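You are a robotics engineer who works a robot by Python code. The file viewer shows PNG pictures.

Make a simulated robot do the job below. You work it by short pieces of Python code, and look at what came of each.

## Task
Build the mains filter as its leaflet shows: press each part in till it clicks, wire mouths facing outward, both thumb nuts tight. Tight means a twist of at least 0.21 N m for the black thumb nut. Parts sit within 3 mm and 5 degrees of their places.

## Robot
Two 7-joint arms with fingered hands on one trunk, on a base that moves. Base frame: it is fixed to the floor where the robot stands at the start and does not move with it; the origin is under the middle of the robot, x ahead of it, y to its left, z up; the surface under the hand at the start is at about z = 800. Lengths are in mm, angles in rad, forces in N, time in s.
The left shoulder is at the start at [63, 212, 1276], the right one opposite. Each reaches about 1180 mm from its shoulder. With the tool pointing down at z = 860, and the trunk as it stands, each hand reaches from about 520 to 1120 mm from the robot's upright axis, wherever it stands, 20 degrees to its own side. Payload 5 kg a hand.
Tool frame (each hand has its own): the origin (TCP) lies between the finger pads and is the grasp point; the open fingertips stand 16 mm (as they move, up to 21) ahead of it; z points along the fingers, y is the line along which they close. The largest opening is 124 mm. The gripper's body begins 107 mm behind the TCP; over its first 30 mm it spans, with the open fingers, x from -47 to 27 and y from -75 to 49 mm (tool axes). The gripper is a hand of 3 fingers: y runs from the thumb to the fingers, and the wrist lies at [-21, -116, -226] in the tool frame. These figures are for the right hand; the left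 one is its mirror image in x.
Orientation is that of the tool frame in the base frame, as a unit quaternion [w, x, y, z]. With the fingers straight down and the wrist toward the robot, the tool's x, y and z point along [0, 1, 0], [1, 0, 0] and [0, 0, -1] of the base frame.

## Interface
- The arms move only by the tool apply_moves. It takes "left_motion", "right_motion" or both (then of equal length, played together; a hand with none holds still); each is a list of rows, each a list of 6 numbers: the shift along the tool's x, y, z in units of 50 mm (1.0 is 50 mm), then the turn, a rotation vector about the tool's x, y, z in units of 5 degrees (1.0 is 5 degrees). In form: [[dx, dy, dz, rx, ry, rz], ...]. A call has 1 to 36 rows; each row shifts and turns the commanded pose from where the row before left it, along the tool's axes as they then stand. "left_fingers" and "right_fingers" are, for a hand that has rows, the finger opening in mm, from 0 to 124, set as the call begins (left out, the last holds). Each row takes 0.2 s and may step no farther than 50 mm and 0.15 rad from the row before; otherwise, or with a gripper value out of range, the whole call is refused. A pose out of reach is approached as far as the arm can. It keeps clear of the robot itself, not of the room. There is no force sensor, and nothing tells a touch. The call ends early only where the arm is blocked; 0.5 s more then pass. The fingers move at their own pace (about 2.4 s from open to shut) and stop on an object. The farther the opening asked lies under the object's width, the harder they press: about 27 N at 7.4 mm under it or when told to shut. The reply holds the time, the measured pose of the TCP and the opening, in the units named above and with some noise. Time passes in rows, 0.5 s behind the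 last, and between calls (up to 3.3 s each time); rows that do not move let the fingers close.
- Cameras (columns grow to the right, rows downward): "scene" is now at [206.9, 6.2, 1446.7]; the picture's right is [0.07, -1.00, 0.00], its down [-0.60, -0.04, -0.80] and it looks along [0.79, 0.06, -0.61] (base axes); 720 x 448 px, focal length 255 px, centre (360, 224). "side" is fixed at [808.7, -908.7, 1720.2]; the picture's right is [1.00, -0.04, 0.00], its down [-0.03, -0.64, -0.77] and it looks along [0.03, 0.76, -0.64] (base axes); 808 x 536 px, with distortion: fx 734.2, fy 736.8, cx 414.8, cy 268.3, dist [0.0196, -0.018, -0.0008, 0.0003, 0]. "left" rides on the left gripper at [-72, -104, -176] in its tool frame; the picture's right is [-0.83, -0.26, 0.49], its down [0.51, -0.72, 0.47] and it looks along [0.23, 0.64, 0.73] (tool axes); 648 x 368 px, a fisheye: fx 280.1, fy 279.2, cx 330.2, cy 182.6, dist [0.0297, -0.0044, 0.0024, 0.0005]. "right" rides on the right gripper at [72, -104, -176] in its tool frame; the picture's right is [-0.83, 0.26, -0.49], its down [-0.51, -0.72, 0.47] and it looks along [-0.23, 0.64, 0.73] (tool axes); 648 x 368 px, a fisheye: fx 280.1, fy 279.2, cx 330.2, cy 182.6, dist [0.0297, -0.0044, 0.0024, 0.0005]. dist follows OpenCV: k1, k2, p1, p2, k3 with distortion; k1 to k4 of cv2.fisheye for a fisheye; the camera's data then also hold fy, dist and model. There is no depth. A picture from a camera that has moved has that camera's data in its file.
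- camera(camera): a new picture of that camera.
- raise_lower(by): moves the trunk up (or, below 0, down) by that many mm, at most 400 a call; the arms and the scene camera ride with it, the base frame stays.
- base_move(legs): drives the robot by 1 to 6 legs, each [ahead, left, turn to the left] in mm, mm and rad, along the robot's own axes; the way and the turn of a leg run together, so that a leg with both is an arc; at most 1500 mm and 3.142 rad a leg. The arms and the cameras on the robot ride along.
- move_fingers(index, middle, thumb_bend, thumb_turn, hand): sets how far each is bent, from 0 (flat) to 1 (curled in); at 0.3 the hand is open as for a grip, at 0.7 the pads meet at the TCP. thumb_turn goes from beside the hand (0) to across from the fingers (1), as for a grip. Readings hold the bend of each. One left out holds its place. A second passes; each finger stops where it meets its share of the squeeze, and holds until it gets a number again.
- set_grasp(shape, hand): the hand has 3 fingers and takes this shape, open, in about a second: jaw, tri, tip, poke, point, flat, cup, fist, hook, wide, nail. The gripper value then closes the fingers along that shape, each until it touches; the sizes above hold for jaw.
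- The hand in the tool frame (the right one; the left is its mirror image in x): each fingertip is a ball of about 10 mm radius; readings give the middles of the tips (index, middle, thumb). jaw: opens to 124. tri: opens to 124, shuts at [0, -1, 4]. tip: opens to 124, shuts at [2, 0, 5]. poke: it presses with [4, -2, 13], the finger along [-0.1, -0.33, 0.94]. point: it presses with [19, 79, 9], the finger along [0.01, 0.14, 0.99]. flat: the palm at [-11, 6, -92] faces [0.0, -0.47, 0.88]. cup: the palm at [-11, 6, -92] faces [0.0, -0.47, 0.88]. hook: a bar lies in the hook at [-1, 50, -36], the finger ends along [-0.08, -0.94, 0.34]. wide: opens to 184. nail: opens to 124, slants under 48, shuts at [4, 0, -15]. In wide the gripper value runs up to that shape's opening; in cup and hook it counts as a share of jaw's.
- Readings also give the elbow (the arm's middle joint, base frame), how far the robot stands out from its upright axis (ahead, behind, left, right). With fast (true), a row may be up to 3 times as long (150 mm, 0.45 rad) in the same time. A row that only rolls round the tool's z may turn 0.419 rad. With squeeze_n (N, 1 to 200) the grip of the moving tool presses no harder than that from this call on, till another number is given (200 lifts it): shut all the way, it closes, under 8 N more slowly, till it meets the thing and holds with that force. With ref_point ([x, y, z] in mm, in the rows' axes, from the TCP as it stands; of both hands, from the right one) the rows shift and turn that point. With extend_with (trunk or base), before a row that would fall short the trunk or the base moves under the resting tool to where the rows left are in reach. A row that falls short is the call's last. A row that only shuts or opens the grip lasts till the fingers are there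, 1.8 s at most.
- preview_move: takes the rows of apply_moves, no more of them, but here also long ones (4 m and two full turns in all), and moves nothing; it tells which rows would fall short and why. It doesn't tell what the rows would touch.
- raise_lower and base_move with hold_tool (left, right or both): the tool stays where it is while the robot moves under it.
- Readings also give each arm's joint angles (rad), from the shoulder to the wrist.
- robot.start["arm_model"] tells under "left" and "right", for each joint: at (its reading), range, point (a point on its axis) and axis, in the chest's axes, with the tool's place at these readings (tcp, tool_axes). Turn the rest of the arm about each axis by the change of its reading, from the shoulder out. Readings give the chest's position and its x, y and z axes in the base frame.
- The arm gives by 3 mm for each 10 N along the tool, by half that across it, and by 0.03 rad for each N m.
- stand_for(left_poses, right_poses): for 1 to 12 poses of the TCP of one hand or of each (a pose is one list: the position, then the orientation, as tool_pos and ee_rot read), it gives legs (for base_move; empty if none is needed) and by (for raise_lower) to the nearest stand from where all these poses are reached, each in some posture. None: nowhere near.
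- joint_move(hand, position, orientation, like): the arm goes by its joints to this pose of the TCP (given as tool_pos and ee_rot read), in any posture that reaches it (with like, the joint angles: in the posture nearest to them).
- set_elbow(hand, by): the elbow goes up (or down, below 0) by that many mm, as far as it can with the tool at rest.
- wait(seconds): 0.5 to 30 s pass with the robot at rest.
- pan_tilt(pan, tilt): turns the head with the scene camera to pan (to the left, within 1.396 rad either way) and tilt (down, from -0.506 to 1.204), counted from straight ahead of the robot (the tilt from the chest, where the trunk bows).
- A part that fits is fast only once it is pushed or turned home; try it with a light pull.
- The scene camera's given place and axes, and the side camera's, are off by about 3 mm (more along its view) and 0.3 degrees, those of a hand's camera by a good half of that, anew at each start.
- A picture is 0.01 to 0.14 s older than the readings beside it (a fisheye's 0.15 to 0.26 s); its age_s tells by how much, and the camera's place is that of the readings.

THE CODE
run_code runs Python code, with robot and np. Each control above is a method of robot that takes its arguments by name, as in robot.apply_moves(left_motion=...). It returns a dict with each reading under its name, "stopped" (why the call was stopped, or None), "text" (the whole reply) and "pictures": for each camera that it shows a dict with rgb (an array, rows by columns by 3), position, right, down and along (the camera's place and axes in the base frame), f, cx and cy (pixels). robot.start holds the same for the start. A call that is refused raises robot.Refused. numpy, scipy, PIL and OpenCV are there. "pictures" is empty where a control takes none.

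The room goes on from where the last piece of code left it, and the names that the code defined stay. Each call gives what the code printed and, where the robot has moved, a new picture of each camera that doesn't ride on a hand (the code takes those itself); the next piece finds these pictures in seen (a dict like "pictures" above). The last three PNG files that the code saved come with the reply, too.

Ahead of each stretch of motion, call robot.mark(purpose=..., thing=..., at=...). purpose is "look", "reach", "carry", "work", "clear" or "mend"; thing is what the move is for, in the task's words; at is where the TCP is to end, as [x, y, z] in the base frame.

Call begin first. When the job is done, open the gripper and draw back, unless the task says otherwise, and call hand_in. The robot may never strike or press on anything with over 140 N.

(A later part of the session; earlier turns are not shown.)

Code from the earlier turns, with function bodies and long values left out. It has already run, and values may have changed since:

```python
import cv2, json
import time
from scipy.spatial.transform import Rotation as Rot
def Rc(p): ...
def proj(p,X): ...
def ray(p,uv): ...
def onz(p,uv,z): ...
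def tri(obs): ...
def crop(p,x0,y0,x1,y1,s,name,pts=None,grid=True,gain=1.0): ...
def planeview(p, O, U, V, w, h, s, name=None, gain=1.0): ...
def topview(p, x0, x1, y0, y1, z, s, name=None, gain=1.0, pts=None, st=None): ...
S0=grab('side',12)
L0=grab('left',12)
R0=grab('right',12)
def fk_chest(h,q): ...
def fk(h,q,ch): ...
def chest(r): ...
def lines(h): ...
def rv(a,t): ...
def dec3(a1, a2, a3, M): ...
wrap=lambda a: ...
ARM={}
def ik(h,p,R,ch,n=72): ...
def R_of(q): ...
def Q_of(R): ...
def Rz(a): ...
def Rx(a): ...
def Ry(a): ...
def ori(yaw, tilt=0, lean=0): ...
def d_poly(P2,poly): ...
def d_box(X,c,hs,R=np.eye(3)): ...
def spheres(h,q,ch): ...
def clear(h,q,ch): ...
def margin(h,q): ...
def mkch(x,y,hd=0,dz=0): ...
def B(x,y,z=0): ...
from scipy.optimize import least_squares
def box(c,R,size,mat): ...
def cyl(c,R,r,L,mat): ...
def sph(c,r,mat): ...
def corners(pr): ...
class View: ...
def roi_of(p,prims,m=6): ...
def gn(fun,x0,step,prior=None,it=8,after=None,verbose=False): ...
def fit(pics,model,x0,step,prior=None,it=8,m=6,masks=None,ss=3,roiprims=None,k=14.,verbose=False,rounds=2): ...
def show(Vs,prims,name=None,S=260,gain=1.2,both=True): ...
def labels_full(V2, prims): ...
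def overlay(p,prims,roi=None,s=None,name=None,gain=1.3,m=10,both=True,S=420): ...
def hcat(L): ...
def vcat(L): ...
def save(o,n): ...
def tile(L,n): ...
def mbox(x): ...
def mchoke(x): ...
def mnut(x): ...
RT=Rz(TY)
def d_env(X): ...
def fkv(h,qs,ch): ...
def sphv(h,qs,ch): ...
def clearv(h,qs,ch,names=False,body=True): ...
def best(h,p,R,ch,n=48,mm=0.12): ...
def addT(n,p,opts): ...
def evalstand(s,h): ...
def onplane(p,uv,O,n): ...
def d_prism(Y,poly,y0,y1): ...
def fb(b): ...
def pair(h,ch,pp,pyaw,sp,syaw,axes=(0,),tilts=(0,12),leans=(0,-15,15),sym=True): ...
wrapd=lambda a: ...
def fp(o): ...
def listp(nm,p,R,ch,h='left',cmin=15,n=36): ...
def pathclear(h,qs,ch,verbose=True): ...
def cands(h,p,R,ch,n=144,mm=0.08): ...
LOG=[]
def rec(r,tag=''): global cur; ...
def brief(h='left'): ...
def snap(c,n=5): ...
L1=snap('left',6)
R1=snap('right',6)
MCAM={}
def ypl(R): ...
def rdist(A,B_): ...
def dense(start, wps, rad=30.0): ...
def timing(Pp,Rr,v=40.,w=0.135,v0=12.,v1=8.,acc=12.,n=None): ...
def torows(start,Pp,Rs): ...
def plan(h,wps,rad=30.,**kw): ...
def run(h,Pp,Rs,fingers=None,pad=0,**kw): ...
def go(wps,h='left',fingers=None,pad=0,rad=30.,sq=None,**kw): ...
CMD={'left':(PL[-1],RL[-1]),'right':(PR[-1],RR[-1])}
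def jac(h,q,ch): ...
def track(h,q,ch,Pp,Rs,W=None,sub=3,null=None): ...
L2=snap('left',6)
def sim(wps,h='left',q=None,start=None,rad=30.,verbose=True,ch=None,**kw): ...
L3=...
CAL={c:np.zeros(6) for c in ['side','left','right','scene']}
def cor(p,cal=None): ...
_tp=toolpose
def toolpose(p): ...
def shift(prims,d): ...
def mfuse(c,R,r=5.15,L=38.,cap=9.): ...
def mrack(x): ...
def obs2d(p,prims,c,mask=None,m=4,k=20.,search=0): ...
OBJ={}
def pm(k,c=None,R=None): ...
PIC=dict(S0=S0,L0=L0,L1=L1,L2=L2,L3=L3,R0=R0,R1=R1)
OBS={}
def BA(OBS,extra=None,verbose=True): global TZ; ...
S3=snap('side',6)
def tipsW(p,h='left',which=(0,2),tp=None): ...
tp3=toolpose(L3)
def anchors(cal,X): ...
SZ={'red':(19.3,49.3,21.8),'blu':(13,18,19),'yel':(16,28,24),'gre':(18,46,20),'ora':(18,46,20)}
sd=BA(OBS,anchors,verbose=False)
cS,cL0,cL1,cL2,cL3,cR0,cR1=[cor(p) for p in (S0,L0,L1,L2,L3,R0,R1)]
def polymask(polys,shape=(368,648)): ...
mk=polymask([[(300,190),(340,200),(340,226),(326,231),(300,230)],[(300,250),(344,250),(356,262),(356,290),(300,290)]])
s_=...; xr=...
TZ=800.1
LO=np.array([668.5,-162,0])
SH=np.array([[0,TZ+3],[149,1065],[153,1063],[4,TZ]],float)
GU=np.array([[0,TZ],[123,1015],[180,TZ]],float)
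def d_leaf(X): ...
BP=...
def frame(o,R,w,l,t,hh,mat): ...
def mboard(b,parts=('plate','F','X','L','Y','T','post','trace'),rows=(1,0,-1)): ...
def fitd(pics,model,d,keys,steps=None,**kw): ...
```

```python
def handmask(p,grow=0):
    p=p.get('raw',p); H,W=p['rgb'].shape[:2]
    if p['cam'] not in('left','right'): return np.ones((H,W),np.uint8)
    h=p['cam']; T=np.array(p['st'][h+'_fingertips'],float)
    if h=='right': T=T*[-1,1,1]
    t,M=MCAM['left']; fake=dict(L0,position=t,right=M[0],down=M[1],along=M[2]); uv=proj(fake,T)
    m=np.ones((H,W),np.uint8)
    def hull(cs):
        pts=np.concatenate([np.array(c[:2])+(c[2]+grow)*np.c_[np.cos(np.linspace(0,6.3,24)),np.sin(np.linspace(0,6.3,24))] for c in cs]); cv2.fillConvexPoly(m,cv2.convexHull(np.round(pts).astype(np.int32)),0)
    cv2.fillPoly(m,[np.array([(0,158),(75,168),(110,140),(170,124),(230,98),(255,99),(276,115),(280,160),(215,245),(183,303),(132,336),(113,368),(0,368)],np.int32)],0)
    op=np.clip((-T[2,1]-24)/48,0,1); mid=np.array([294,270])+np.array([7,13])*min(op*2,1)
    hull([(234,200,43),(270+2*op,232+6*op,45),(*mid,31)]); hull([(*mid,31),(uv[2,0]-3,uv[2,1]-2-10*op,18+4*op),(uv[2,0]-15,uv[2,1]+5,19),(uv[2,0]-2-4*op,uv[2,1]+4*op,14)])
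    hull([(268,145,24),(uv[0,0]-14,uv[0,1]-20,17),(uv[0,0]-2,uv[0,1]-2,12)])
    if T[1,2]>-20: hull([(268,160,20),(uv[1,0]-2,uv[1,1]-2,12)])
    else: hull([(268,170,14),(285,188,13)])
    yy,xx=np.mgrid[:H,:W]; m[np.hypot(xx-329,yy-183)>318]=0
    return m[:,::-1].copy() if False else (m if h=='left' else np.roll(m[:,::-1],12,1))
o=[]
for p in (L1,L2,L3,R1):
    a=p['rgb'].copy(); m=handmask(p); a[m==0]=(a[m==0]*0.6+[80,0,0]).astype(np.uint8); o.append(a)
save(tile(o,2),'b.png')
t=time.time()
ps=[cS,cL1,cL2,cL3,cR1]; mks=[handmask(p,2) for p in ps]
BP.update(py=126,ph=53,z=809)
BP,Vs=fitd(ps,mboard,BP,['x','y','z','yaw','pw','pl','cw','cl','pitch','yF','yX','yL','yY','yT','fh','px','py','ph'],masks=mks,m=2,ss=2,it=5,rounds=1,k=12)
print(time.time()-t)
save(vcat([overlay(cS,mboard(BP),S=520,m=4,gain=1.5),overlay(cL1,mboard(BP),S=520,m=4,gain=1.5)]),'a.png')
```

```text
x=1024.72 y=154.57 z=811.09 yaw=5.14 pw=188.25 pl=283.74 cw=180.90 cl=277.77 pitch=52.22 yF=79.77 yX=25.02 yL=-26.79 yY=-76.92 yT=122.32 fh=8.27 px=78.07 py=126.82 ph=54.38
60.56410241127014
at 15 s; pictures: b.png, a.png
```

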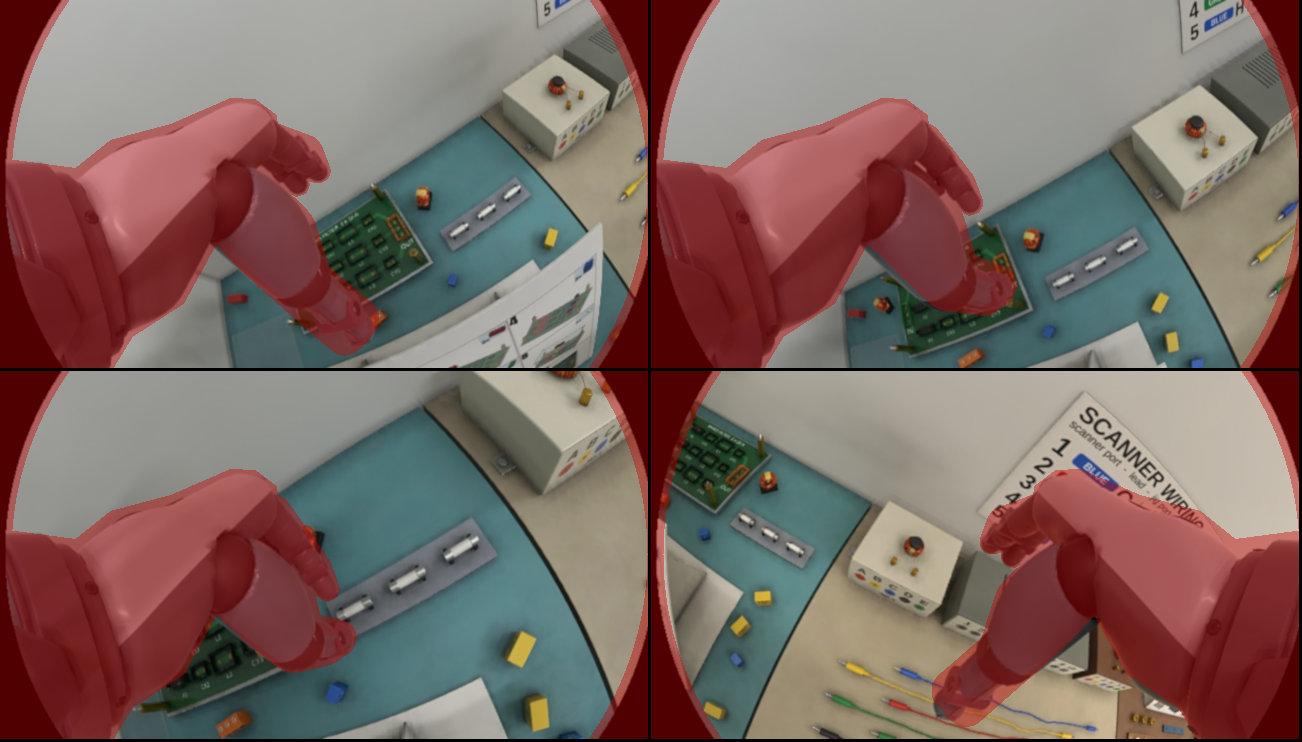

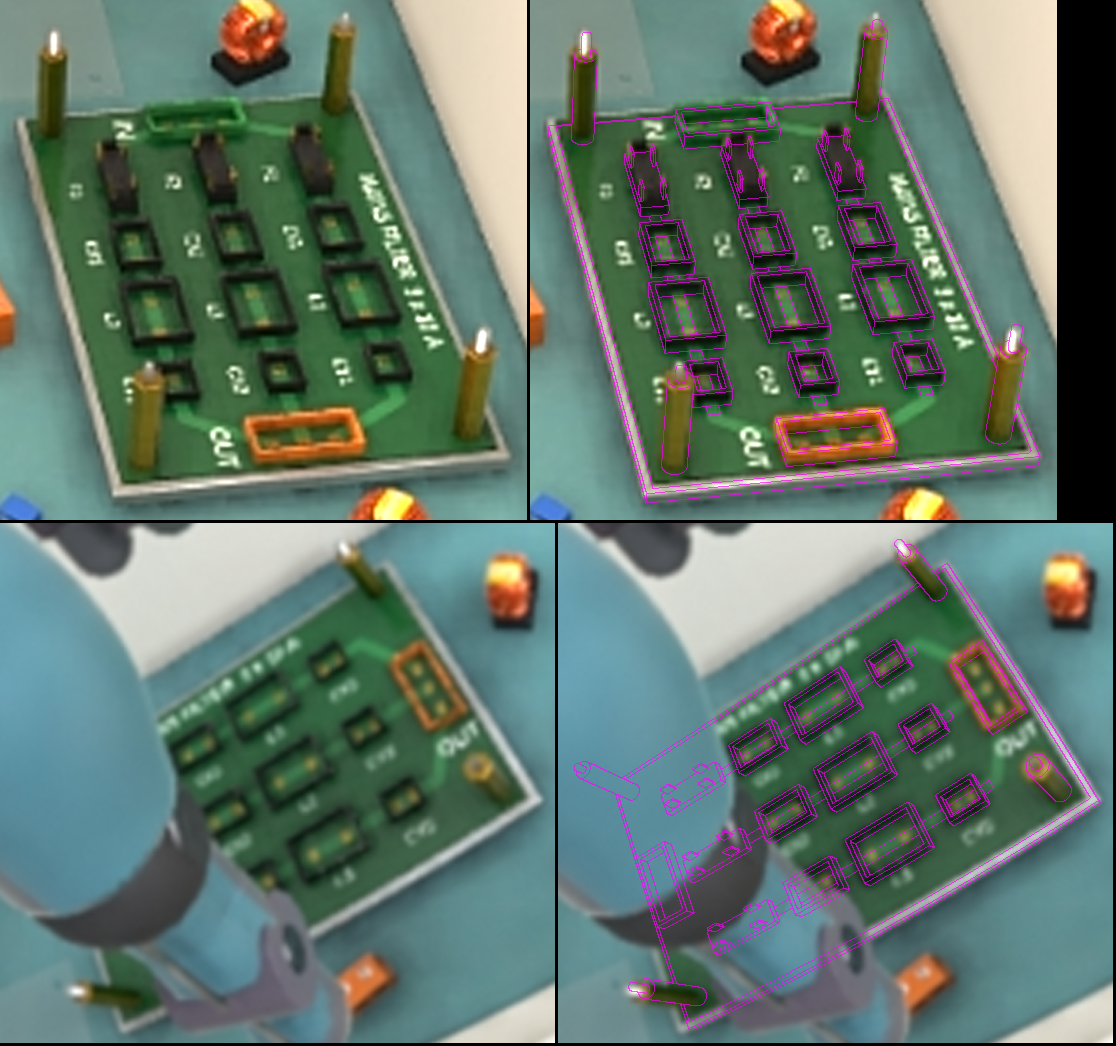

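```python
SN=['wrist','wrist','neck','bulge','bulge','fore','fore','elbow','elbow','upper','upper','upper','flange','palm','palm','knuckle','cam','thumb','pip']
SR=np.array([44,44,48,79,79,52,58,66,66,75,72,68,40,38,38,33,24,22,22.])
_sphv=sphv
def sphv(h,qs,ch):
    X=_sphv(h,qs,ch); m=(X[:,0]+X[:,1])/2; X[:,0]=m+(X[:,0]-m)*26/22; X[:,1]=m+(X[:,1]-m)*26/22; return X
def B(x,y,z=0): return np.array([BP['x'],BP['y'],BP['z']])+Rz(BP['yaw'])@np.array([x,y,z],float)
PIN=np.array([-1.2,-0.5,4.6])
def at(P_,R,off=None): return (np.array(P_,float)-R@(PIN if off is None else off),R)
print([OBJ['fz%d'%i]['c'] for i in (1,2,3)])
fz=OBJ['fz1']['c']
for tl in (6,8,10,12): print(tl,end=' '); sim([at(fz+[0,0,2],ori(4,tl))])
```

```text
[array([970.5 , -64.87, 814.79]), array([ 974.72, -125.16,  814.73]), array([ 978.62, -184.78,  815.16])]
6 rows 4 minclr 1 wrist/leaflet @3 [971. -64. 821.] | end clr 1 wrist/leaflet | margin 0.38 @2 | dq 0.12 err 0.0 | qend [ 1.68  0.57 -2.18  1.62  0.78 -0.83  1.61]
8 rows 4 minclr 7 wrist/leaflet @3 [972. -64. 821.] | end clr 7 wrist/leaflet | margin 0.38 @3 | dq 0.09 err 0.0 | qend [ 1.69  0.56 -2.18  1.6   0.85 -0.82  1.56]
10 rows 4 minclr 13 bulge/leaflet @3 [972. -64. 821.] | end clr 13 bulge/leaflet | margin 0.38 @3 | dq 0.07 err 0.0 | qend [ 1.69  0.56 -2.18  1.58  0.92 -0.81  1.51]
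12 rows 4 minclr 17 bulge/leaflet @3 [972. -64. 821.] | end clr 17 bulge/leaflet | margin 0.38 @3 | dq 0.05 err 0.0 | qend [ 1.7   0.55 -2.18  1.55  0.99 -0.81  1.46]
at 15 s; pictures: none, as the robot has not moved
```

```python
g=at(fz+[0,0,2.5],ori(4,12))
robot.mark(purpose='reach',thing='fuse',at=g[0].round(1).tolist())
go([(g[0]+[0,0,25],g[1]),g],rad=12); brief()
def look(name='a.png',prims=None,n=4,side=True,roi=(270,170,400,300),gain=1.5,sroi=None):
    global LL,SS,TP
    LL=snap('left',n); TP=toolpose(LL); print('tool',TP[0],ypl(TP[1]),'err',TP[0]-CMD['left'][0],'tips',cur['left_fingertips'],'gap',cur['left_finger_gap'])
    ims=[]; pr=prims() if callable(prims) else prims
    ims.append(overlay(cor(LL),pr,roi=roi,S=520,gain=gain) if pr else crop(cor(LL),*roi,520/(roi[3]-roi[1]),None,gain=gain))
    if side:
        SS=snap('side',n); u,v=proj(cor(SS),TP[0])[0]; sr=sroi or (int(u-35),int(v-28),int(u+35),int(v+27))
        ims.append(overlay(cor(SS),pr,roi=sr,S=400,gain=gain) if pr else crop(cor(SS),*sr,400/(sr[3]-sr[1]),None,gain=gain))
    save(vcat(ims) if pr else hcat(ims),name)
look(prims=pm('fz1'))
```

```text
t 16.1 stop None | left [972.9, -62.5, 824.4] gap 23.9 q [ 1.69  0.55 -2.17  1.55  0.99 -0.81  1.44] E [691.3, 240.6, 1327.2] clr 19 bulge/leaflet chest [248.5, -198.1, 1371.6]
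tool [973.46 -64.41 825.91] [ 4.02 11.99 -0.17] err [ 1.6  -0.84  4.23] tips [[-2.2, 21.0, 5.4], [13.4, -3.5, -56.9], [-0.2, -24.0, 3.4]] gap 23.9
at 16 s; pictures: scene, side, a.png
```

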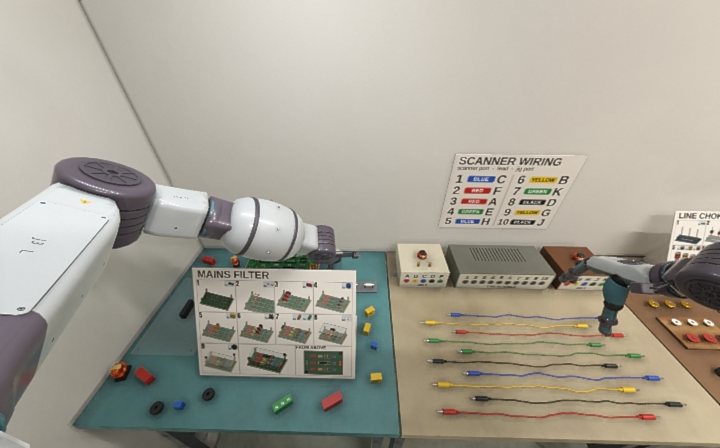

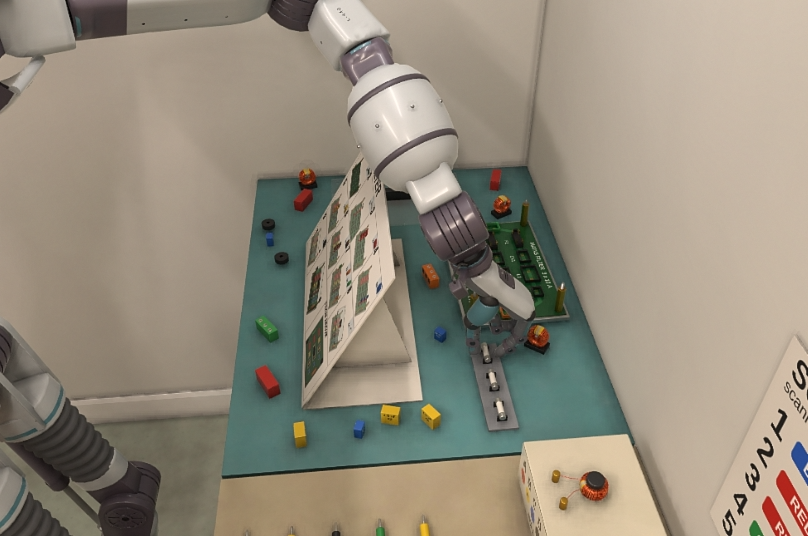

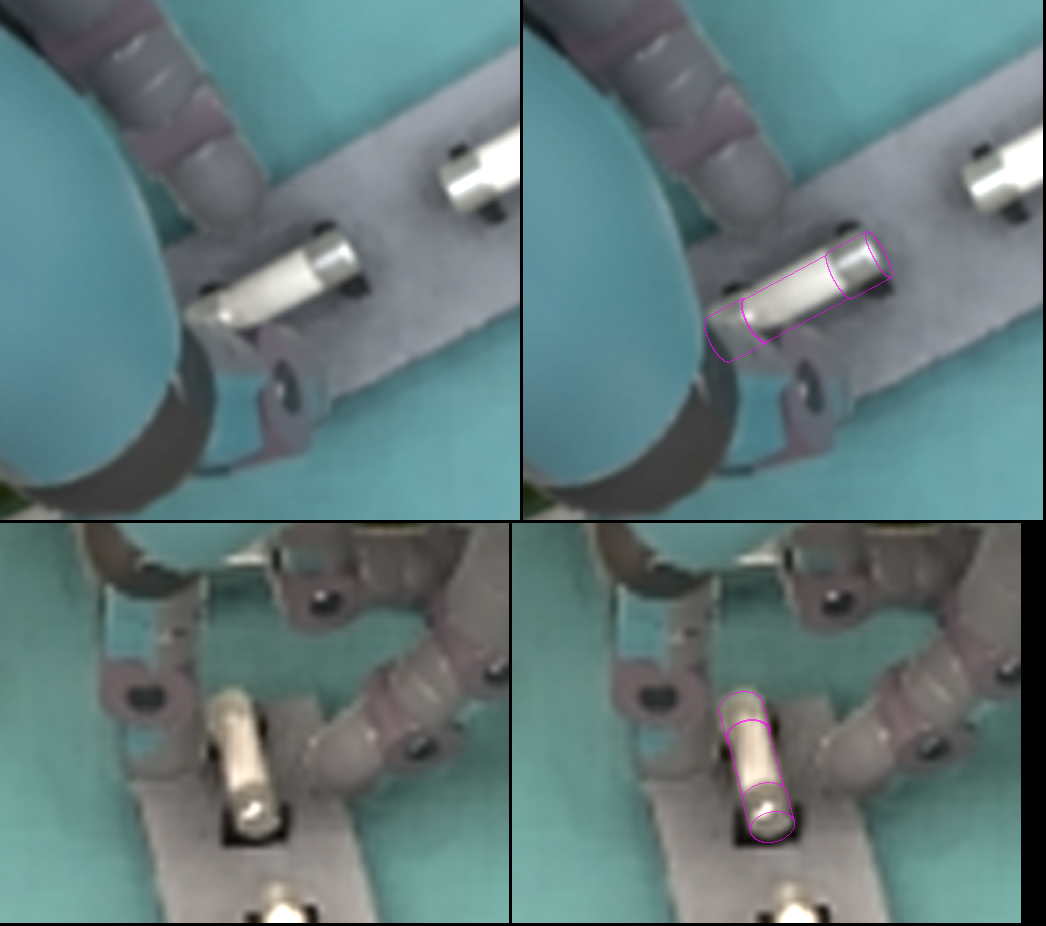

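```python
print(LL['spread'],LL['age_s'],[ (l['clock'],l['tag']) for l in LOG])
look(prims=pm('fz1'))
r=robot.camera(camera='left'); print(r['text'],r['taken'])
d=np.abs(SS['f32']-S0['f32']).mean(-1); print(d[130:240,300:370].mean(), d[300:400,305:380].mean())
save(hcat([crop(S0,330,110,450,290,4,None),crop(SS,330,110,450,290,4,None)]),'b.png')
```

```text
[0. 0. 0.] 0.239 [(1.6, ''), (4.7, ''), (5.5, ''), (8.1, ''), (11.5, ''), (12.9, ''), (15.1, 'rows'), (16.1, 'rows')]
tool [973.46 -64.41 825.91] [ 4.02 11.99 -0.17] err [ 1.6  -0.84  4.23] tips [[-2.2, 21.0, 5.4], [13.4, -3.5, -56.9], [-0.2, -24.0, 3.4]] gap 23.9
taken 
16.812155 11.76176
at 16 s; pictures: a.png, b.png
```

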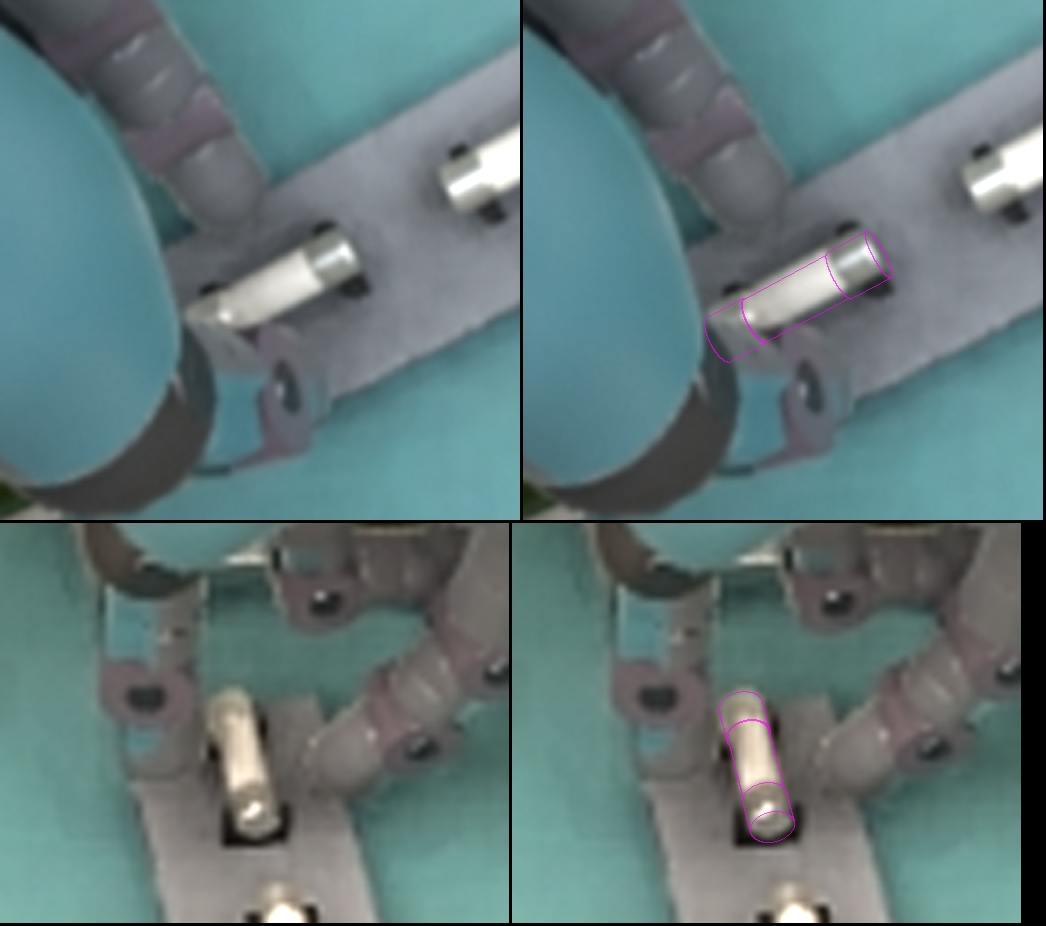

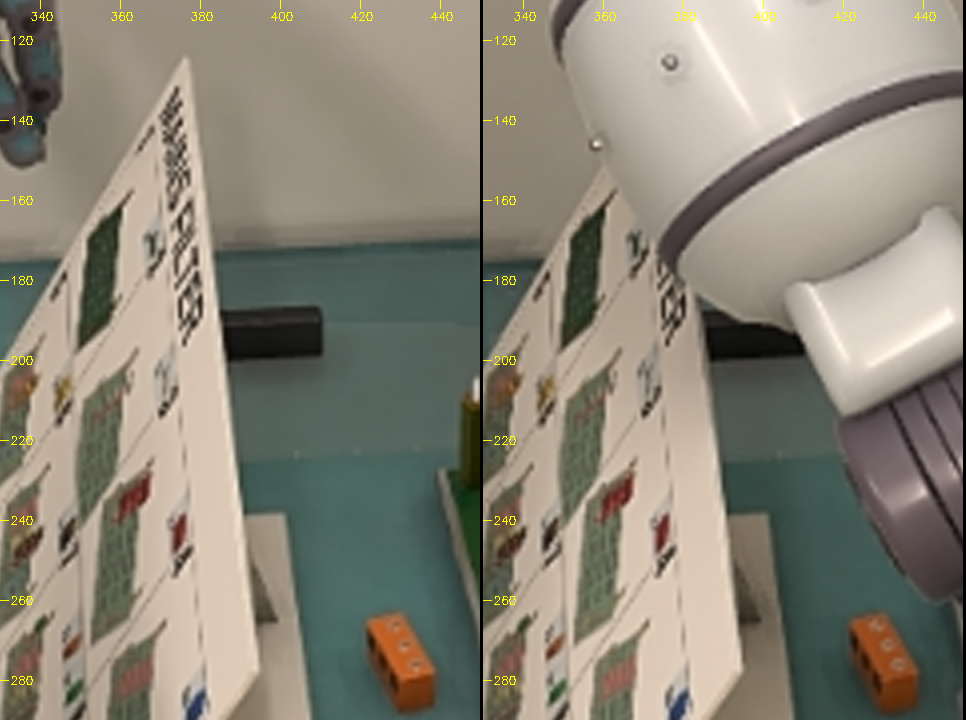

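```python
cl,cs=cor(LL),cor(SS); u,v=proj(cs,TP[0])[0]
crop(cs,465,325,520,365,22,'a.png',gain=1.6,pts=proj(cs,tipsW(LL)))
print(tipsW(LL))
q=np.array(cur['left_joint angles']); p_,R_,pts,axs=fk('left',q,chest(cur)); W=TP[0]+TP[1]@ARM['left']['wt']; f=pts[4]-pts[5]; f/=np.linalg.norm(f)
print(p_,W,f,axs[5])
for s in (0,30,60,90,120,150,180,210,240): print(s,d_leaf((W+f*s)[None]).round(0),end=' ')
crop(cs,330,30,500,250,5,'b.png',gain=1.1,pts=proj(cs,np.array([W+f*s for s in range(0,300,30)])));
```

```text
[array([992.98, -65.23, 816.26]), array([949.35, -66.3 , 827.57])]
[974.28 -61.43 824.01] [ 905.81  -48.4  1070.7 ] [-0.43  0.69  0.58] [-0.89 -0.19 -0.42]
0 [90.] 30 [82.] 60 [79.] 90 [82.] 120 [89.] 150 [100.] 180 [113.] 210 [129.] 240 [146.]
at 16 s; pictures: a.png, b.png
```

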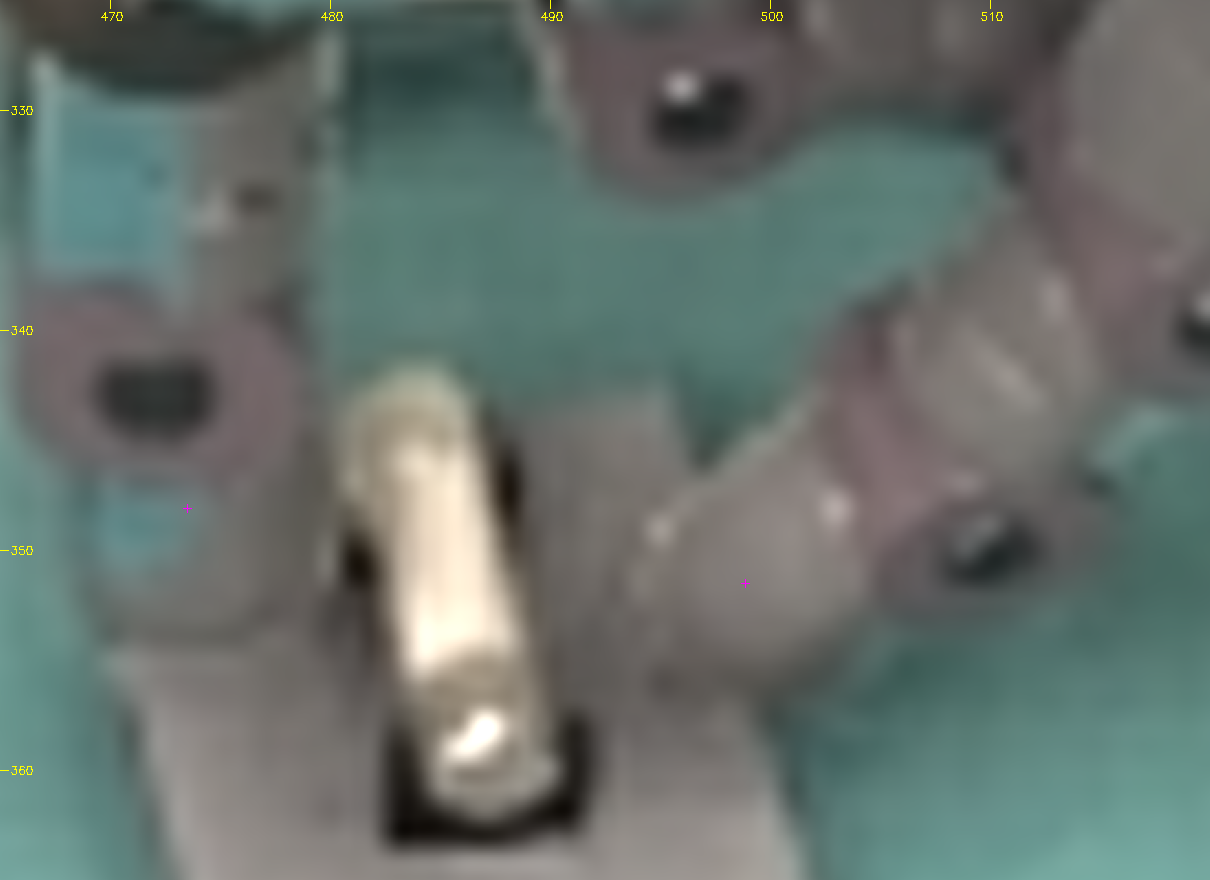

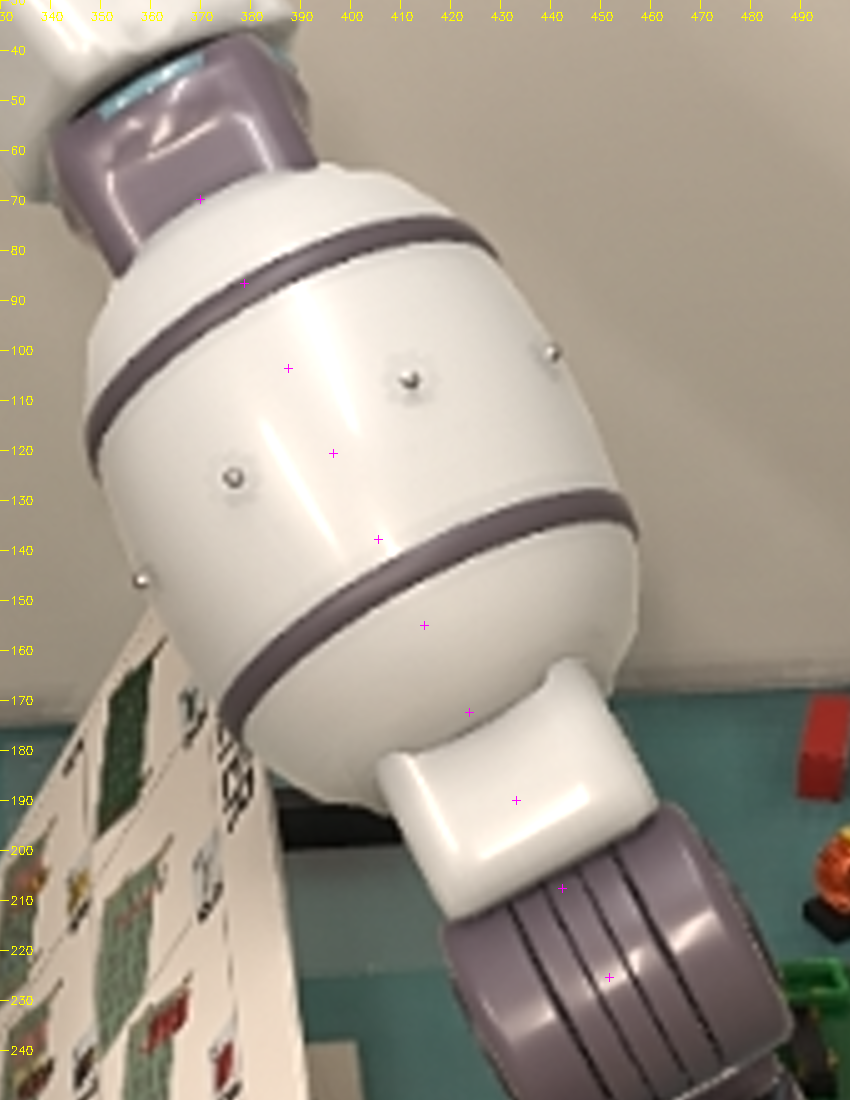

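```python
print(cur['text'])
a=LOG[-2]; Pp,Rs=timing(*dense(a['cmd'],[(g[0]+[0,0,25],g[1]),g],12)); print(Pp)
qs=track('left',a['left_joint angles'],chest(a),Pp,Rs); print(np.array2string(np.array(cur['left_joint angles'])-qs[-1],precision=3))
for k in ['fz2','fz3','blue1','yel3','yel2']:
    uv,x=obs2d(cl,pm(k),OBJ[k]['c'],mask=handmask(LL)); print(k,x)
```

```text
clock: 16.1
left_tool_pos: [972.9, -62.5, 824.4]
left_ee_rot: [-0.072, 0.678, 0.728, -0.075]
left_finger_gap: 23.9
left_shape: tip
left_bend: [0.61, 0.93, 0.61, 1.0]
left_fingertips: [[-2.2, 21.0, 5.4], [13.4, -3.5, -56.9], [-0.2, -24.0, 3.4]]
left_joint angles: [1.691, 0.552, -2.169, 1.55, 0.991, -0.815, 1.443]
left_elbow: [691.3, 240.6, 1327.2]
right_tool_pos: [790.6, -711.0, 1032.4]
right_ee_rot: [0.002, 0.706, 0.708, 0.0]
right_finger_gap: 123.6
right_shape: jaw
right_bend: [0.3, 0.3, 0.3, 0.97]
right_fingertips: [[9.1, 71.3, 4.3], [-16.1, 72.9, 5.8], [-0.4, -72.2, 1.6]]
right_joint angles: [0.806, 1.648, -0.941, 2.079, -2.089, 0.73, -2.438]
right_elbow: [280.6, -888.3, 1387.4]
left joints allow a turn about the tool's z of: [0.524, -2.618]
trunk travel left (down, up): [-552.0, 12.0]
robot x, y, heading: [254.1, -198.3, 0.005]
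stands out: [795.0, 260.0, 534.0, 770.0]
chest position: [248.5, -198.1, 1371.6]
chest axes: [[0.9858, 0.0026, -0.1676], [-0.0027, 1.0, -0.0001], [0.1676, 0.0005, 0.9858]]
head pan, tilt: [0.07, 0.651]
[[964.78 -65.16 871.68]
 [970.34 -63.91 850.84]
 [971.86 -63.57 832.28]
 [971.86 -63.57 821.68]]
[-0.005  0.004  0.012 -0.005  0.003 -0.008 -0.013]
fz2 [1.55 1.47]
fz3 [2.99 0.52]
blue1 [-1.88  3.89]
yel3 [4.24 2.37]
yel2 [-4.12 -4.03]
at 16 s; pictures: none, as the robot has not moved
```

```python
ks=['fz2','fz3','blue1','yel3','yel2']; UV={}
for k in ks: UV[k]=obs2d(cl,pm(k),OBJ[k]['c'],mask=handmask(LL),search=6)[0]
def moved(p,d):
    q=dict(p); q['position']=p['position']+d[:3]; q['right'],q['down'],q['along']=Rc(p)@Rot.from_rotvec(np.radians(d[3:])).as_matrix().T; return q
X=np.array([OBJ[k]['c'] for k in ks]); U=np.array([UV[k] for k in ks])
s=least_squares(lambda d:np.r_[(proj(moved(cl,d),X)-U).ravel()/0.3,d[3:]/0.15],np.zeros(6)); print(s.x,s.fun*0.3)
dot=np.array([-10,-26,-12.])
a=proj(cor(S3),tp3[0]+tp3[1]@dot)[0]
print('pred shift reported',proj(cs,TP[0]+TP[1]@dot)[0]-a,'commanded',proj(cs,CMD['left'][0]+CMD['left'][1]@dot)[0]-a,'seen',np.array([472,343])-[467.8,317.2])
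for i in range(2):
    p=robot.camera(camera='right')['pictures']['right']; print(p['position'],p['along'])
print(R1['position']-R1['st']['right_tool_pos'],CMD['right'][0]+CMD['right'][1]@MCAM['right'][0])
```

```text
[-2.6  -1.58  4.89  0.22  0.04 -0.02] [ 0.31  0.29  0.22  0.11 -0.59 -0.02 -0.24 -0.14  0.2  -0.25  0.43  0.08 -0.05]
pred shift reported [ 5.05 25.26] commanded [ 3.89 26.67] seen [ 4.2 25.8]
[ 686.  -637.5 1205.9] [ 0.64 -0.23 -0.73]
[ 686.  -637.5 1205.9] [ 0.64 -0.23 -0.73]
[-105.1   72.6  174.9] [ 685.6 -638.5 1205.5]
at 16 s; pictures: none, as the robot has not moved
```

```python
rec(robot.wait(seconds=0.5)); brief(); look(prims=pm('fz1'))
cl=cor(LL)
for k in ks: print(k,obs2d(cl,pm(k),OBJ[k]['c'],mask=handmask(LL),search=3)[0]-proj(cl,OBJ[k]['c'])[0])
```

```text
t 16.6 stop None | left [973.9, -62.2, 824.3] gap 26.2 q [ 1.69  0.55 -2.17  1.55  0.98 -0.81  1.45] E [685.9, 239.2, 1330.4] clr 19 bulge/leaflet chest [248.4, -198.3, 1371.4]
tool [973.93 -64.25 826.48] [ 4.03 11.76 -0.17] err [ 2.07 -0.67  4.79] tips [[-2.2, 21.0, 5.4], [13.4, -3.5, -56.9], [-0.2, -24.0, 3.4]] gap 26.2
fz2 [-2.6  -1.54]
fz3 [-1.91 -1.87]
blue1 [-2.94 -0.54]
yel3 [-0.43 -0.08]
yel2 [-0.84  1.22]
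at 17 s; pictures: scene, side, a.png
```

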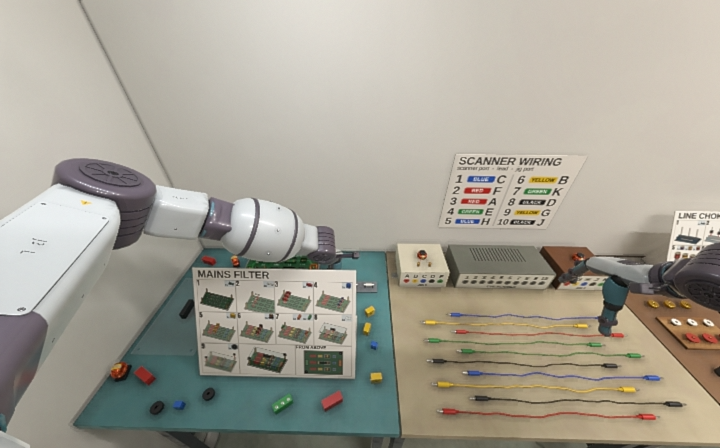

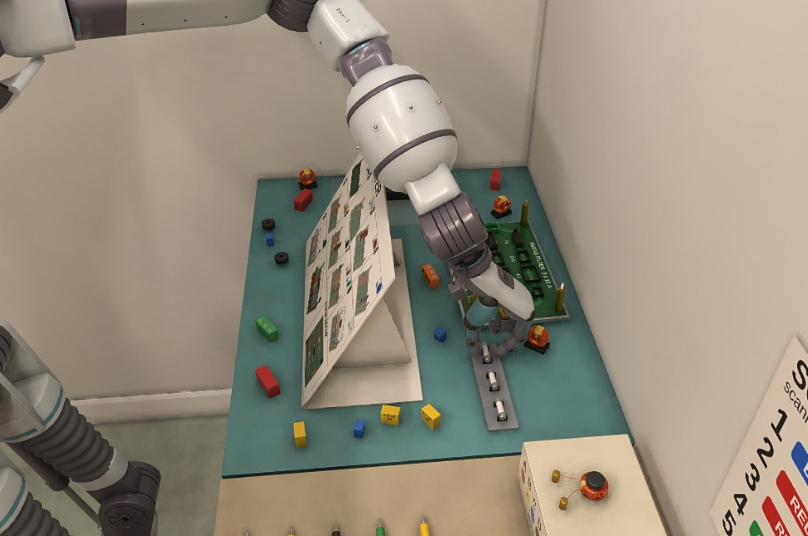

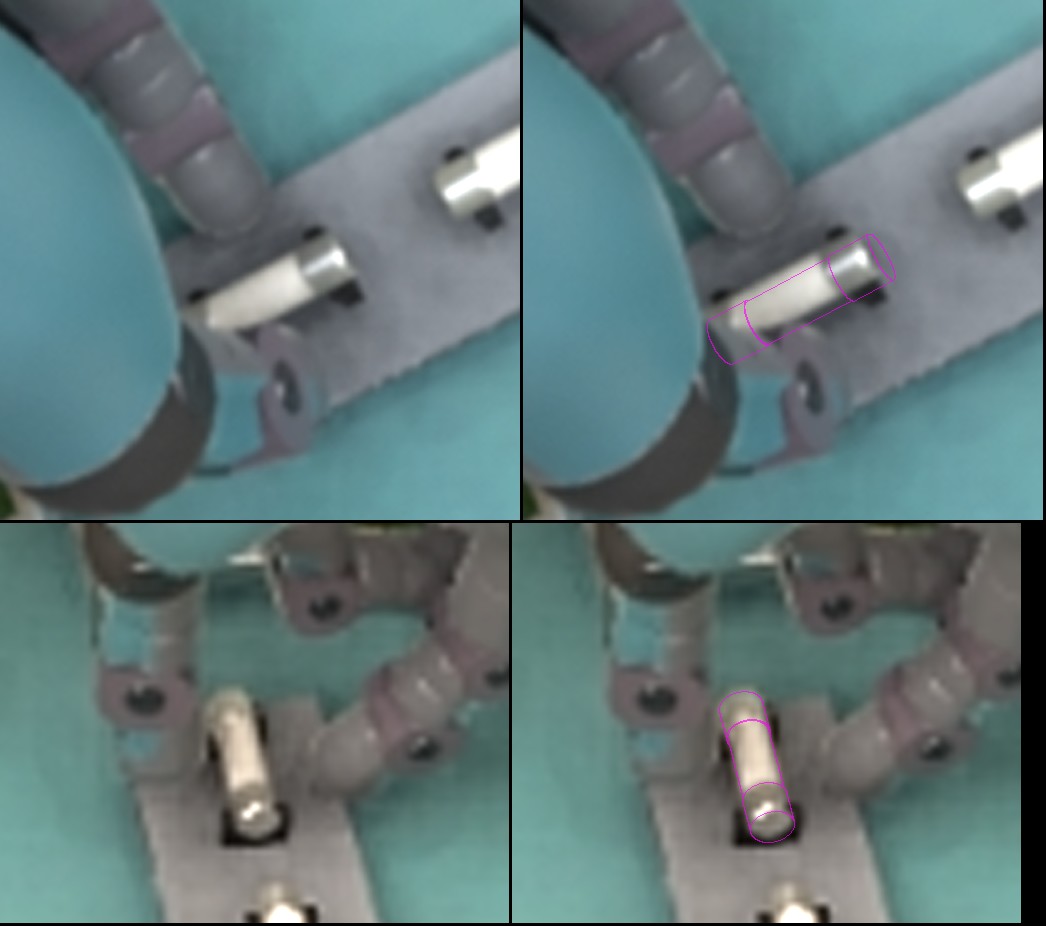

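```python
for k in ks: UV[k]=obs2d(cl,pm(k),OBJ[k]['c'],mask=handmask(LL),search=3)[0]
U=np.array([UV[k] for k in ks])
s=least_squares(lambda d:np.r_[(proj(moved(cl,d),X)-U).ravel()/0.3,d[3:]/0.3],np.zeros(6)); print(s.x,s.fun*0.3)
m=moved(LL,s.x); tp=_tp(m); print(tp[0],ypl(tp[1]),tp[0]-CMD['left'][0])
print(cur['text'])
cs=cor(SS); crop(cs,465,325,520,365,22,'a.png',gain=1.6,pts=proj(cs,tipsW(LL)));
for l in LOG[2:]: print(l['clock'],l['left_tool_pos'],l['right_tool_pos'],l['left_elbow'],l['right_elbow'],l['chest position'])
```

```text
[-0.9  -2.02 -2.91  0.23  0.04  0.09] [ 0.03  0.08  0.17 -0.03 -0.12  0.02 -0.3   0.02  0.21 -0.08  0.23  0.04  0.09]
[972.79 -65.4  823.84] [ 4.16 11.78 -0.41] [ 0.93 -1.83  2.16]
clock: 16.6
left_tool_pos: [973.9, -62.2, 824.3]
left_ee_rot: [-0.069, 0.678, 0.728, -0.075]
left_finger_gap: 26.2
left_shape: tip
left_bend: [0.62, 0.93, 0.61, 1.0]
left_fingertips: [[-2.2, 21.0, 5.4], [13.4, -3.5, -56.9], [-0.2, -24.0, 3.4]]
left_joint angles: [1.691, 0.553, -2.169, 1.553, 0.981, -0.815, 1.45]
left_elbow: [685.9, 239.2, 1330.4]
right_tool_pos: [789.9, -710.1, 1029.6]
right_ee_rot: [0.001, 0.706, 0.708, -0.001]
right_finger_gap: 123.6
right_shape: jaw
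right_bend: [0.3, 0.3, 0.3, 0.97]
right_fingertips: [[9.1, 71.3, 4.3], [-16.1, 72.9, 5.8], [-0.4, -72.2, 1.6]]
right_joint angles: [0.806, 1.646, -0.942, 2.077, -2.089, 0.73, -2.438]
right_elbow: [280.6, -888.3, 1387.4]
trunk travel left (down, up): [-552.0, 12.0]
robot x, y, heading: [254.1, -198.3, 0.005]
stands out: [794.0, 260.0, 534.0, 770.0]
chest position: [248.4, -198.3, 1371.4]
chest axes: [[0.9857, 0.0026, -0.1682], [-0.0026, 1.0, 0.0001], [0.1682, 0.0004, 0.9857]]
head pan, tilt: [0.07, 0.651]
5.5 [901.1, 48.0, 1125.9] [882.1, -437.4, 1125.3] [526.4, 213.3, 1018.5] [513.7, -801.6, 1234.6] [247.9, -198.7, 1372.0]
8.1 [949.2, -65.2, 1104.7] [789.5, -710.7, 1029.1] [575.2, 136.8, 1021.0] [280.6, -888.3, 1387.4] [247.9, -198.9, 1372.0]
11.5 [950.4, -65.4, 1106.3] [790.4, -710.9, 1031.1] [620.7, 327.7, 1419.2] [280.6, -888.3, 1387.4] [246.3, -198.8, 1373.8]
12.9 [951.6, -64.7, 1103.6] [791.5, -710.6, 1031.1] [628.0, 299.3, 1499.7] [280.6, -888.3, 1387.4] [246.7, -199.9, 1373.9]
15.1 [961.5, -63.5, 884.4] [790.3, -709.8, 1031.3] [682.3, 253.2, 1370.8] [280.6, -888.3, 1387.4] [248.9, -198.2, 1371.4]
16.1 [972.9, -62.5, 824.4] [790.6, -711.0, 1032.4] [691.3, 240.6, 1327.2] [280.6, -888.3, 1387.4] [248.5, -198.1, 1371.6]
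16.6 [973.9, -62.2, 824.3] [789.9, -710.1, 1029.6] [685.9, 239.2, 1330.4] [280.6, -888.3, 1387.4] [248.4, -198.3, 1371.4]
at 17 s; pictures: a.png
```

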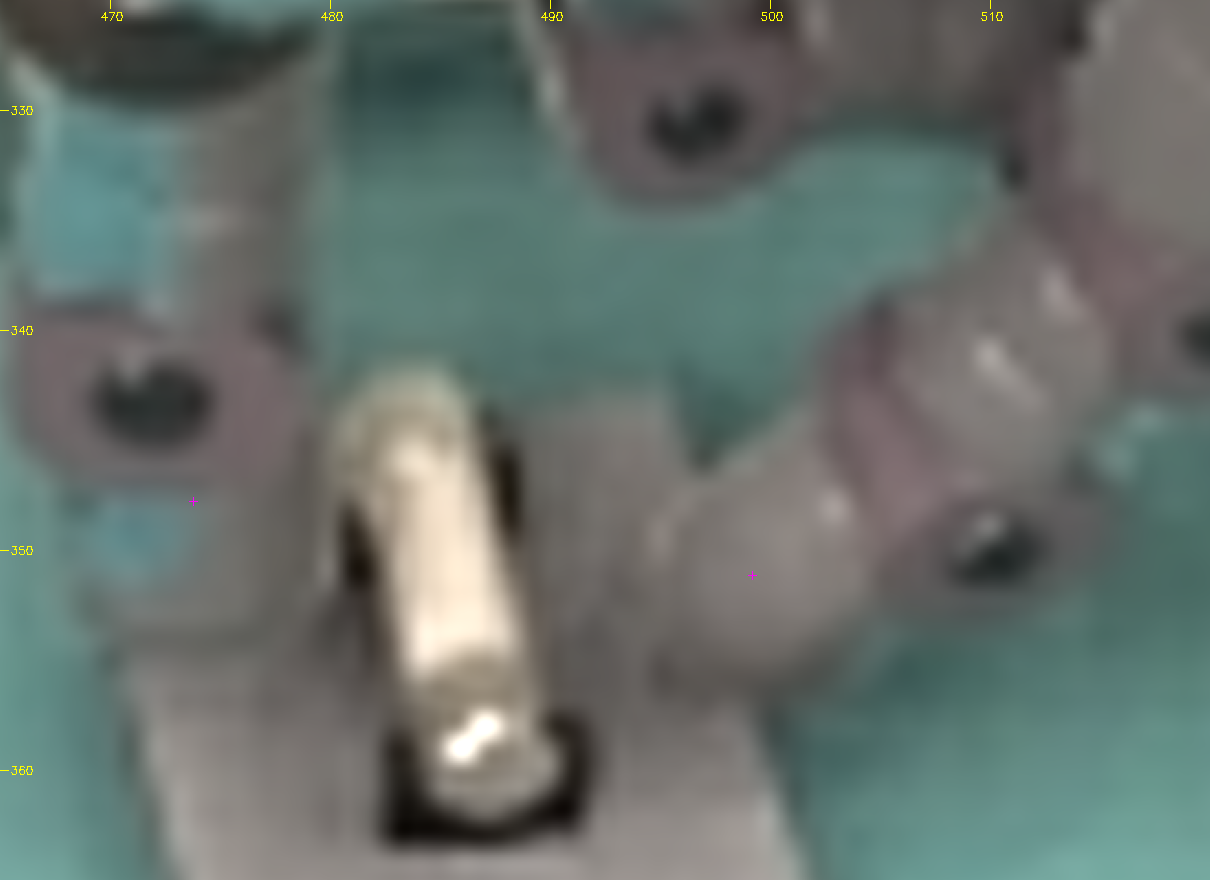

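```python
L4=LL; S4=SS; tp4=TP; PIC['L4']=L4
for k in ks: OBS['L4',k]=UV[k]
DP={}   # per-picture pose correction (world shift, world rotvec deg)
FREE={'L1':(1.5,.15),'R1':(1.5,.15),'L2':(3,.3),'L3':(4,.4),'L4':(.15,.02)}
_cor=cor
def cor(p,cal=None,dp=None):
    q=_cor(p,cal); d=dp if dp is not None else p.get('raw',p).get('dp')
    return q if d is None else moved(q,d)
def BA(OBS,extra=None,verbose=True):
    global TZ
    ks=sorted({k for _,k in OBS}); cams=['side','left','right']; pns=sorted({a for a,_ in OBS}); fr=[a for a in pns if a in FREE]
    flat=[k for k in ks if OBJ[k].get('flat',k[:3] in SZ or k[:3]=='nut')]; hz={k:(SZ[k[:3]][2]/2 if k[:3] in SZ else 5.5) for k in flat}
    x0=np.r_[np.concatenate([CAL[c] for c in cams]),TZ,np.concatenate([OBJ[k]['c'] for k in ks]),np.zeros(6*len(fr))]; n0=19+3*len(ks)
    def f(x,rep=False):
        cal={c:x[6*i:6*i+6] for i,c in enumerate(cams)}; X={k:x[19+3*i:22+3*i] for i,k in enumerate(ks)}; r=[]; out={}
        dp={a:x[n0+6*i:n0+6*i+6] for i,a in enumerate(fr)}
        for pn in pns:
            kk=[k for a,k in OBS if a==pn]; e=proj(cor(PIC[pn],cal,dp.get(pn,np.zeros(6))),np.array([X[k] for k in kk]))-np.array([OBS[pn,k] for k in kk]); r.append(e.ravel()/0.2)
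            out[pn]=' '.join('%s(%.1f,%.1f)'%(k,*q) for k,q in zip(kk,e))+(' dp '+str(dp[pn]) if pn in dp else '')
        if rep: return out,dp
        for a in fr: r.append(dp[a]/np.repeat(FREE[a],3))
        r.append(cal['side']/[3,3,6,.3,.3,.3]); r.append(cal['left']/[1.7,1.7,3,.25,.25,.25]); r.append(cal['right']/[1.7,1.7,3,.25,.25,.25])
        r.append([(X[k][2]-x[18]-hz[k])/0.4 for k in flat])
        if extra: r.append(extra(cal,X))
        return np.concatenate(r)
    s=least_squares(f,x0,loss='soft_l1',f_scale=2.); x=s.x; sd=np.sqrt(np.diag(np.linalg.inv(s.jac.T@s.jac)))
    for i,c in enumerate(cams): CAL[c]=x[6*i:6*i+6]; print(c,CAL[c],sd[6*i:6*i+6])
    TZ=x[18]; print('TZ %.2f +- %.2f cost %.1f'%(TZ,sd[18],s.cost))
    for i,k in enumerate(ks):
        OBJ[k]['c']=x[19+3*i:22+3*i]
        if k in flat: OBJ[k]['c'][2]=TZ+hz[k]
    out,dp=f(x,True)
    for a in fr: PIC[a]['dp']=dp[a]
    if verbose:
        for a,b in out.items():
            if verbose is True or a in verbose: print(a,b)
    return {k:sd[19+3*i:22+3*i] for i,k in enumerate(ks)}
def anchors(cal,X):
    r=[]
    c=tipsW(L4)[0]; r.append((proj(cor(L4,cal,np.zeros(6)),c)[0]-proj(L4,c)[0]-[-0.9,-0.8])/0.8)
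    c=tipsW(R0,'right')[0]; r.append((proj(cor(R0,cal),c)[0]-proj(R0,c)[0]-[-0.3,0.4])/0.9)
    r.append((proj(cor(S4,cal),tipsW(L4))-[[498.7,351.6],[473.3,348.5]]).ravel()/0.8)
    return np.concatenate(r)
sd=BA(OBS,anchors); print(anchors(CAL,0))
for k in ['fz1','fz2','fz3','yel3']: print(k,OBJ[k]['c'],sd[k])
```

```text
side [ 2.44 -0.76 -3.11  0.23 -0.3  -0.01] [2.24 1.87 2.02 0.08 0.1  0.08]
left [-0.29  1.62  2.05 -0.08 -0.24  0.1 ] [0.61 0.71 1.24 0.15 0.1  0.08]
right [-0.12 -0.8   2.92  0.04 -0.24 -0.21] [0.97 0.9  1.38 0.11 0.14 0.11]
TZ 800.02 +- 0.98 cost 20.6
L0 nut1(-0.0,-0.0) blue3(-0.1,-0.1) green(-0.0,-0.1) red1(0.1,-0.0) yel1(0.1,0.1)
L1 fz1(-0.2,-0.1) fz2(0.1,-0.2) fz3(-0.0,0.0) blue1(0.1,-0.1) yel3(0.0,0.4) red3(0.0,0.1) dp [ 0.1   0.14  0.87 -0.02 -0.06 -0.01]
L2 fz1(0.1,-0.0) fz2(-0.1,-0.0) fz3(-0.1,-0.1) blue1(-0.0,-0.0) yel3(0.3,0.1) yel2(-0.3,0.1) red3(-0.0,0.1) dp [-0.79  0.91  2.35  0.02 -0.06  0.16]
L3 fz2(-0.0,0.1) fz3(0.0,0.0) blue1(-0.1,-0.0) yel3(-0.1,-0.1) yel2(-0.0,0.0) dp [ 1.48  0.81  2.22  0.1   0.09 -0.03]
L4 fz2(0.0,0.1) fz3(0.0,0.1) blue1(-0.1,0.1) yel3(-0.3,-0.1) yel2(0.1,-0.1) dp [-0.03  0.03 -0.04  0.    0.    0.01]
R0 green(-0.0,-0.0) red1(-0.0,-0.1) yel1(-0.0,0.0) yel2(-0.2,0.1) yel3(-0.0,0.3) blue2(0.2,-0.2)
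R1 fz1(0.1,-0.0) fz2(0.0,-0.2) fz3(0.2,-0.1) blue1(-0.2,0.1) yel3(-0.1,0.2) yel2(0.0,0.1) blue2(-0.1,0.0) yel1(0.0,-0.1) dp [-0.93 -0.74  0.77 -0.05  0.    0.  ]
S0 red1(0.0,-0.1) red2(-0.0,-0.0) red3(0.1,0.1) blue1(0.2,-0.1) blue2(-0.1,-0.1) blue3(-0.1,0.1) yel1(-0.0,0.1) yel2(0.2,0.0) yel3(0.2,0.1) green(-0.1,-0.0) orange(0.0,-0.0) fz1(-0.2,0.0) fz2(0.0,0.1) fz3(-0.1,-0.0) nut2(-0.0,-0.0)
[ 0.01 -0.54 -0.73  0.14 -0.26  0.04 -0.28 -0.26]
fz1 [971.66 -64.28 815.64] [0.69 0.73 1.15]
fz2 [ 975.95 -124.32  815.22] [0.65 0.64 1.12]
fz3 [ 979.87 -183.77  815.43] [0.66 0.65 1.08]
yel3 [ 871.23 -191.68  812.02] [0.65 0.64 1.02]
at 17 s; pictures: none, as the robot has not moved
```

```python
def grip(gap,sq=None,h='left',pad=2):
    kw={} if sq is None else {'squeeze_n':sq}
    r=rec(robot.apply_moves(**{h+'_motion':[[0.]*6]*(1+pad),h+'_fingers':float(gap)},**kw),'grip'); cur['cmd']=CMD[h]; return r
p,R=CMD['left']
go([(p+[2.3,0,3],ori(4,11))],fingers=0,sq=12,pad=4); brief()
look(prims=pm('fz1'))
```

```text
t 18.2 stop None | left [973.8, -62.6, 825.8] gap 18.1 q [ 1.7   0.55 -2.18  1.56  0.97 -0.81  1.47] E [688.5, 236.0, 1330.4] clr 19 bulge/leaflet chest [248.5, -198.3, 1371.5]
tool [974.34 -64.08 826.32] [ 4.02 11.08 -0.21] err [ 0.18 -0.51  1.64] tips [[-3.1, 14.3, 3.2], [13.0, -4.9, -65.0], [-0.8, -8.7, 0.6]] gap 18.1
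at 18 s; pictures: scene, side, a.png
```

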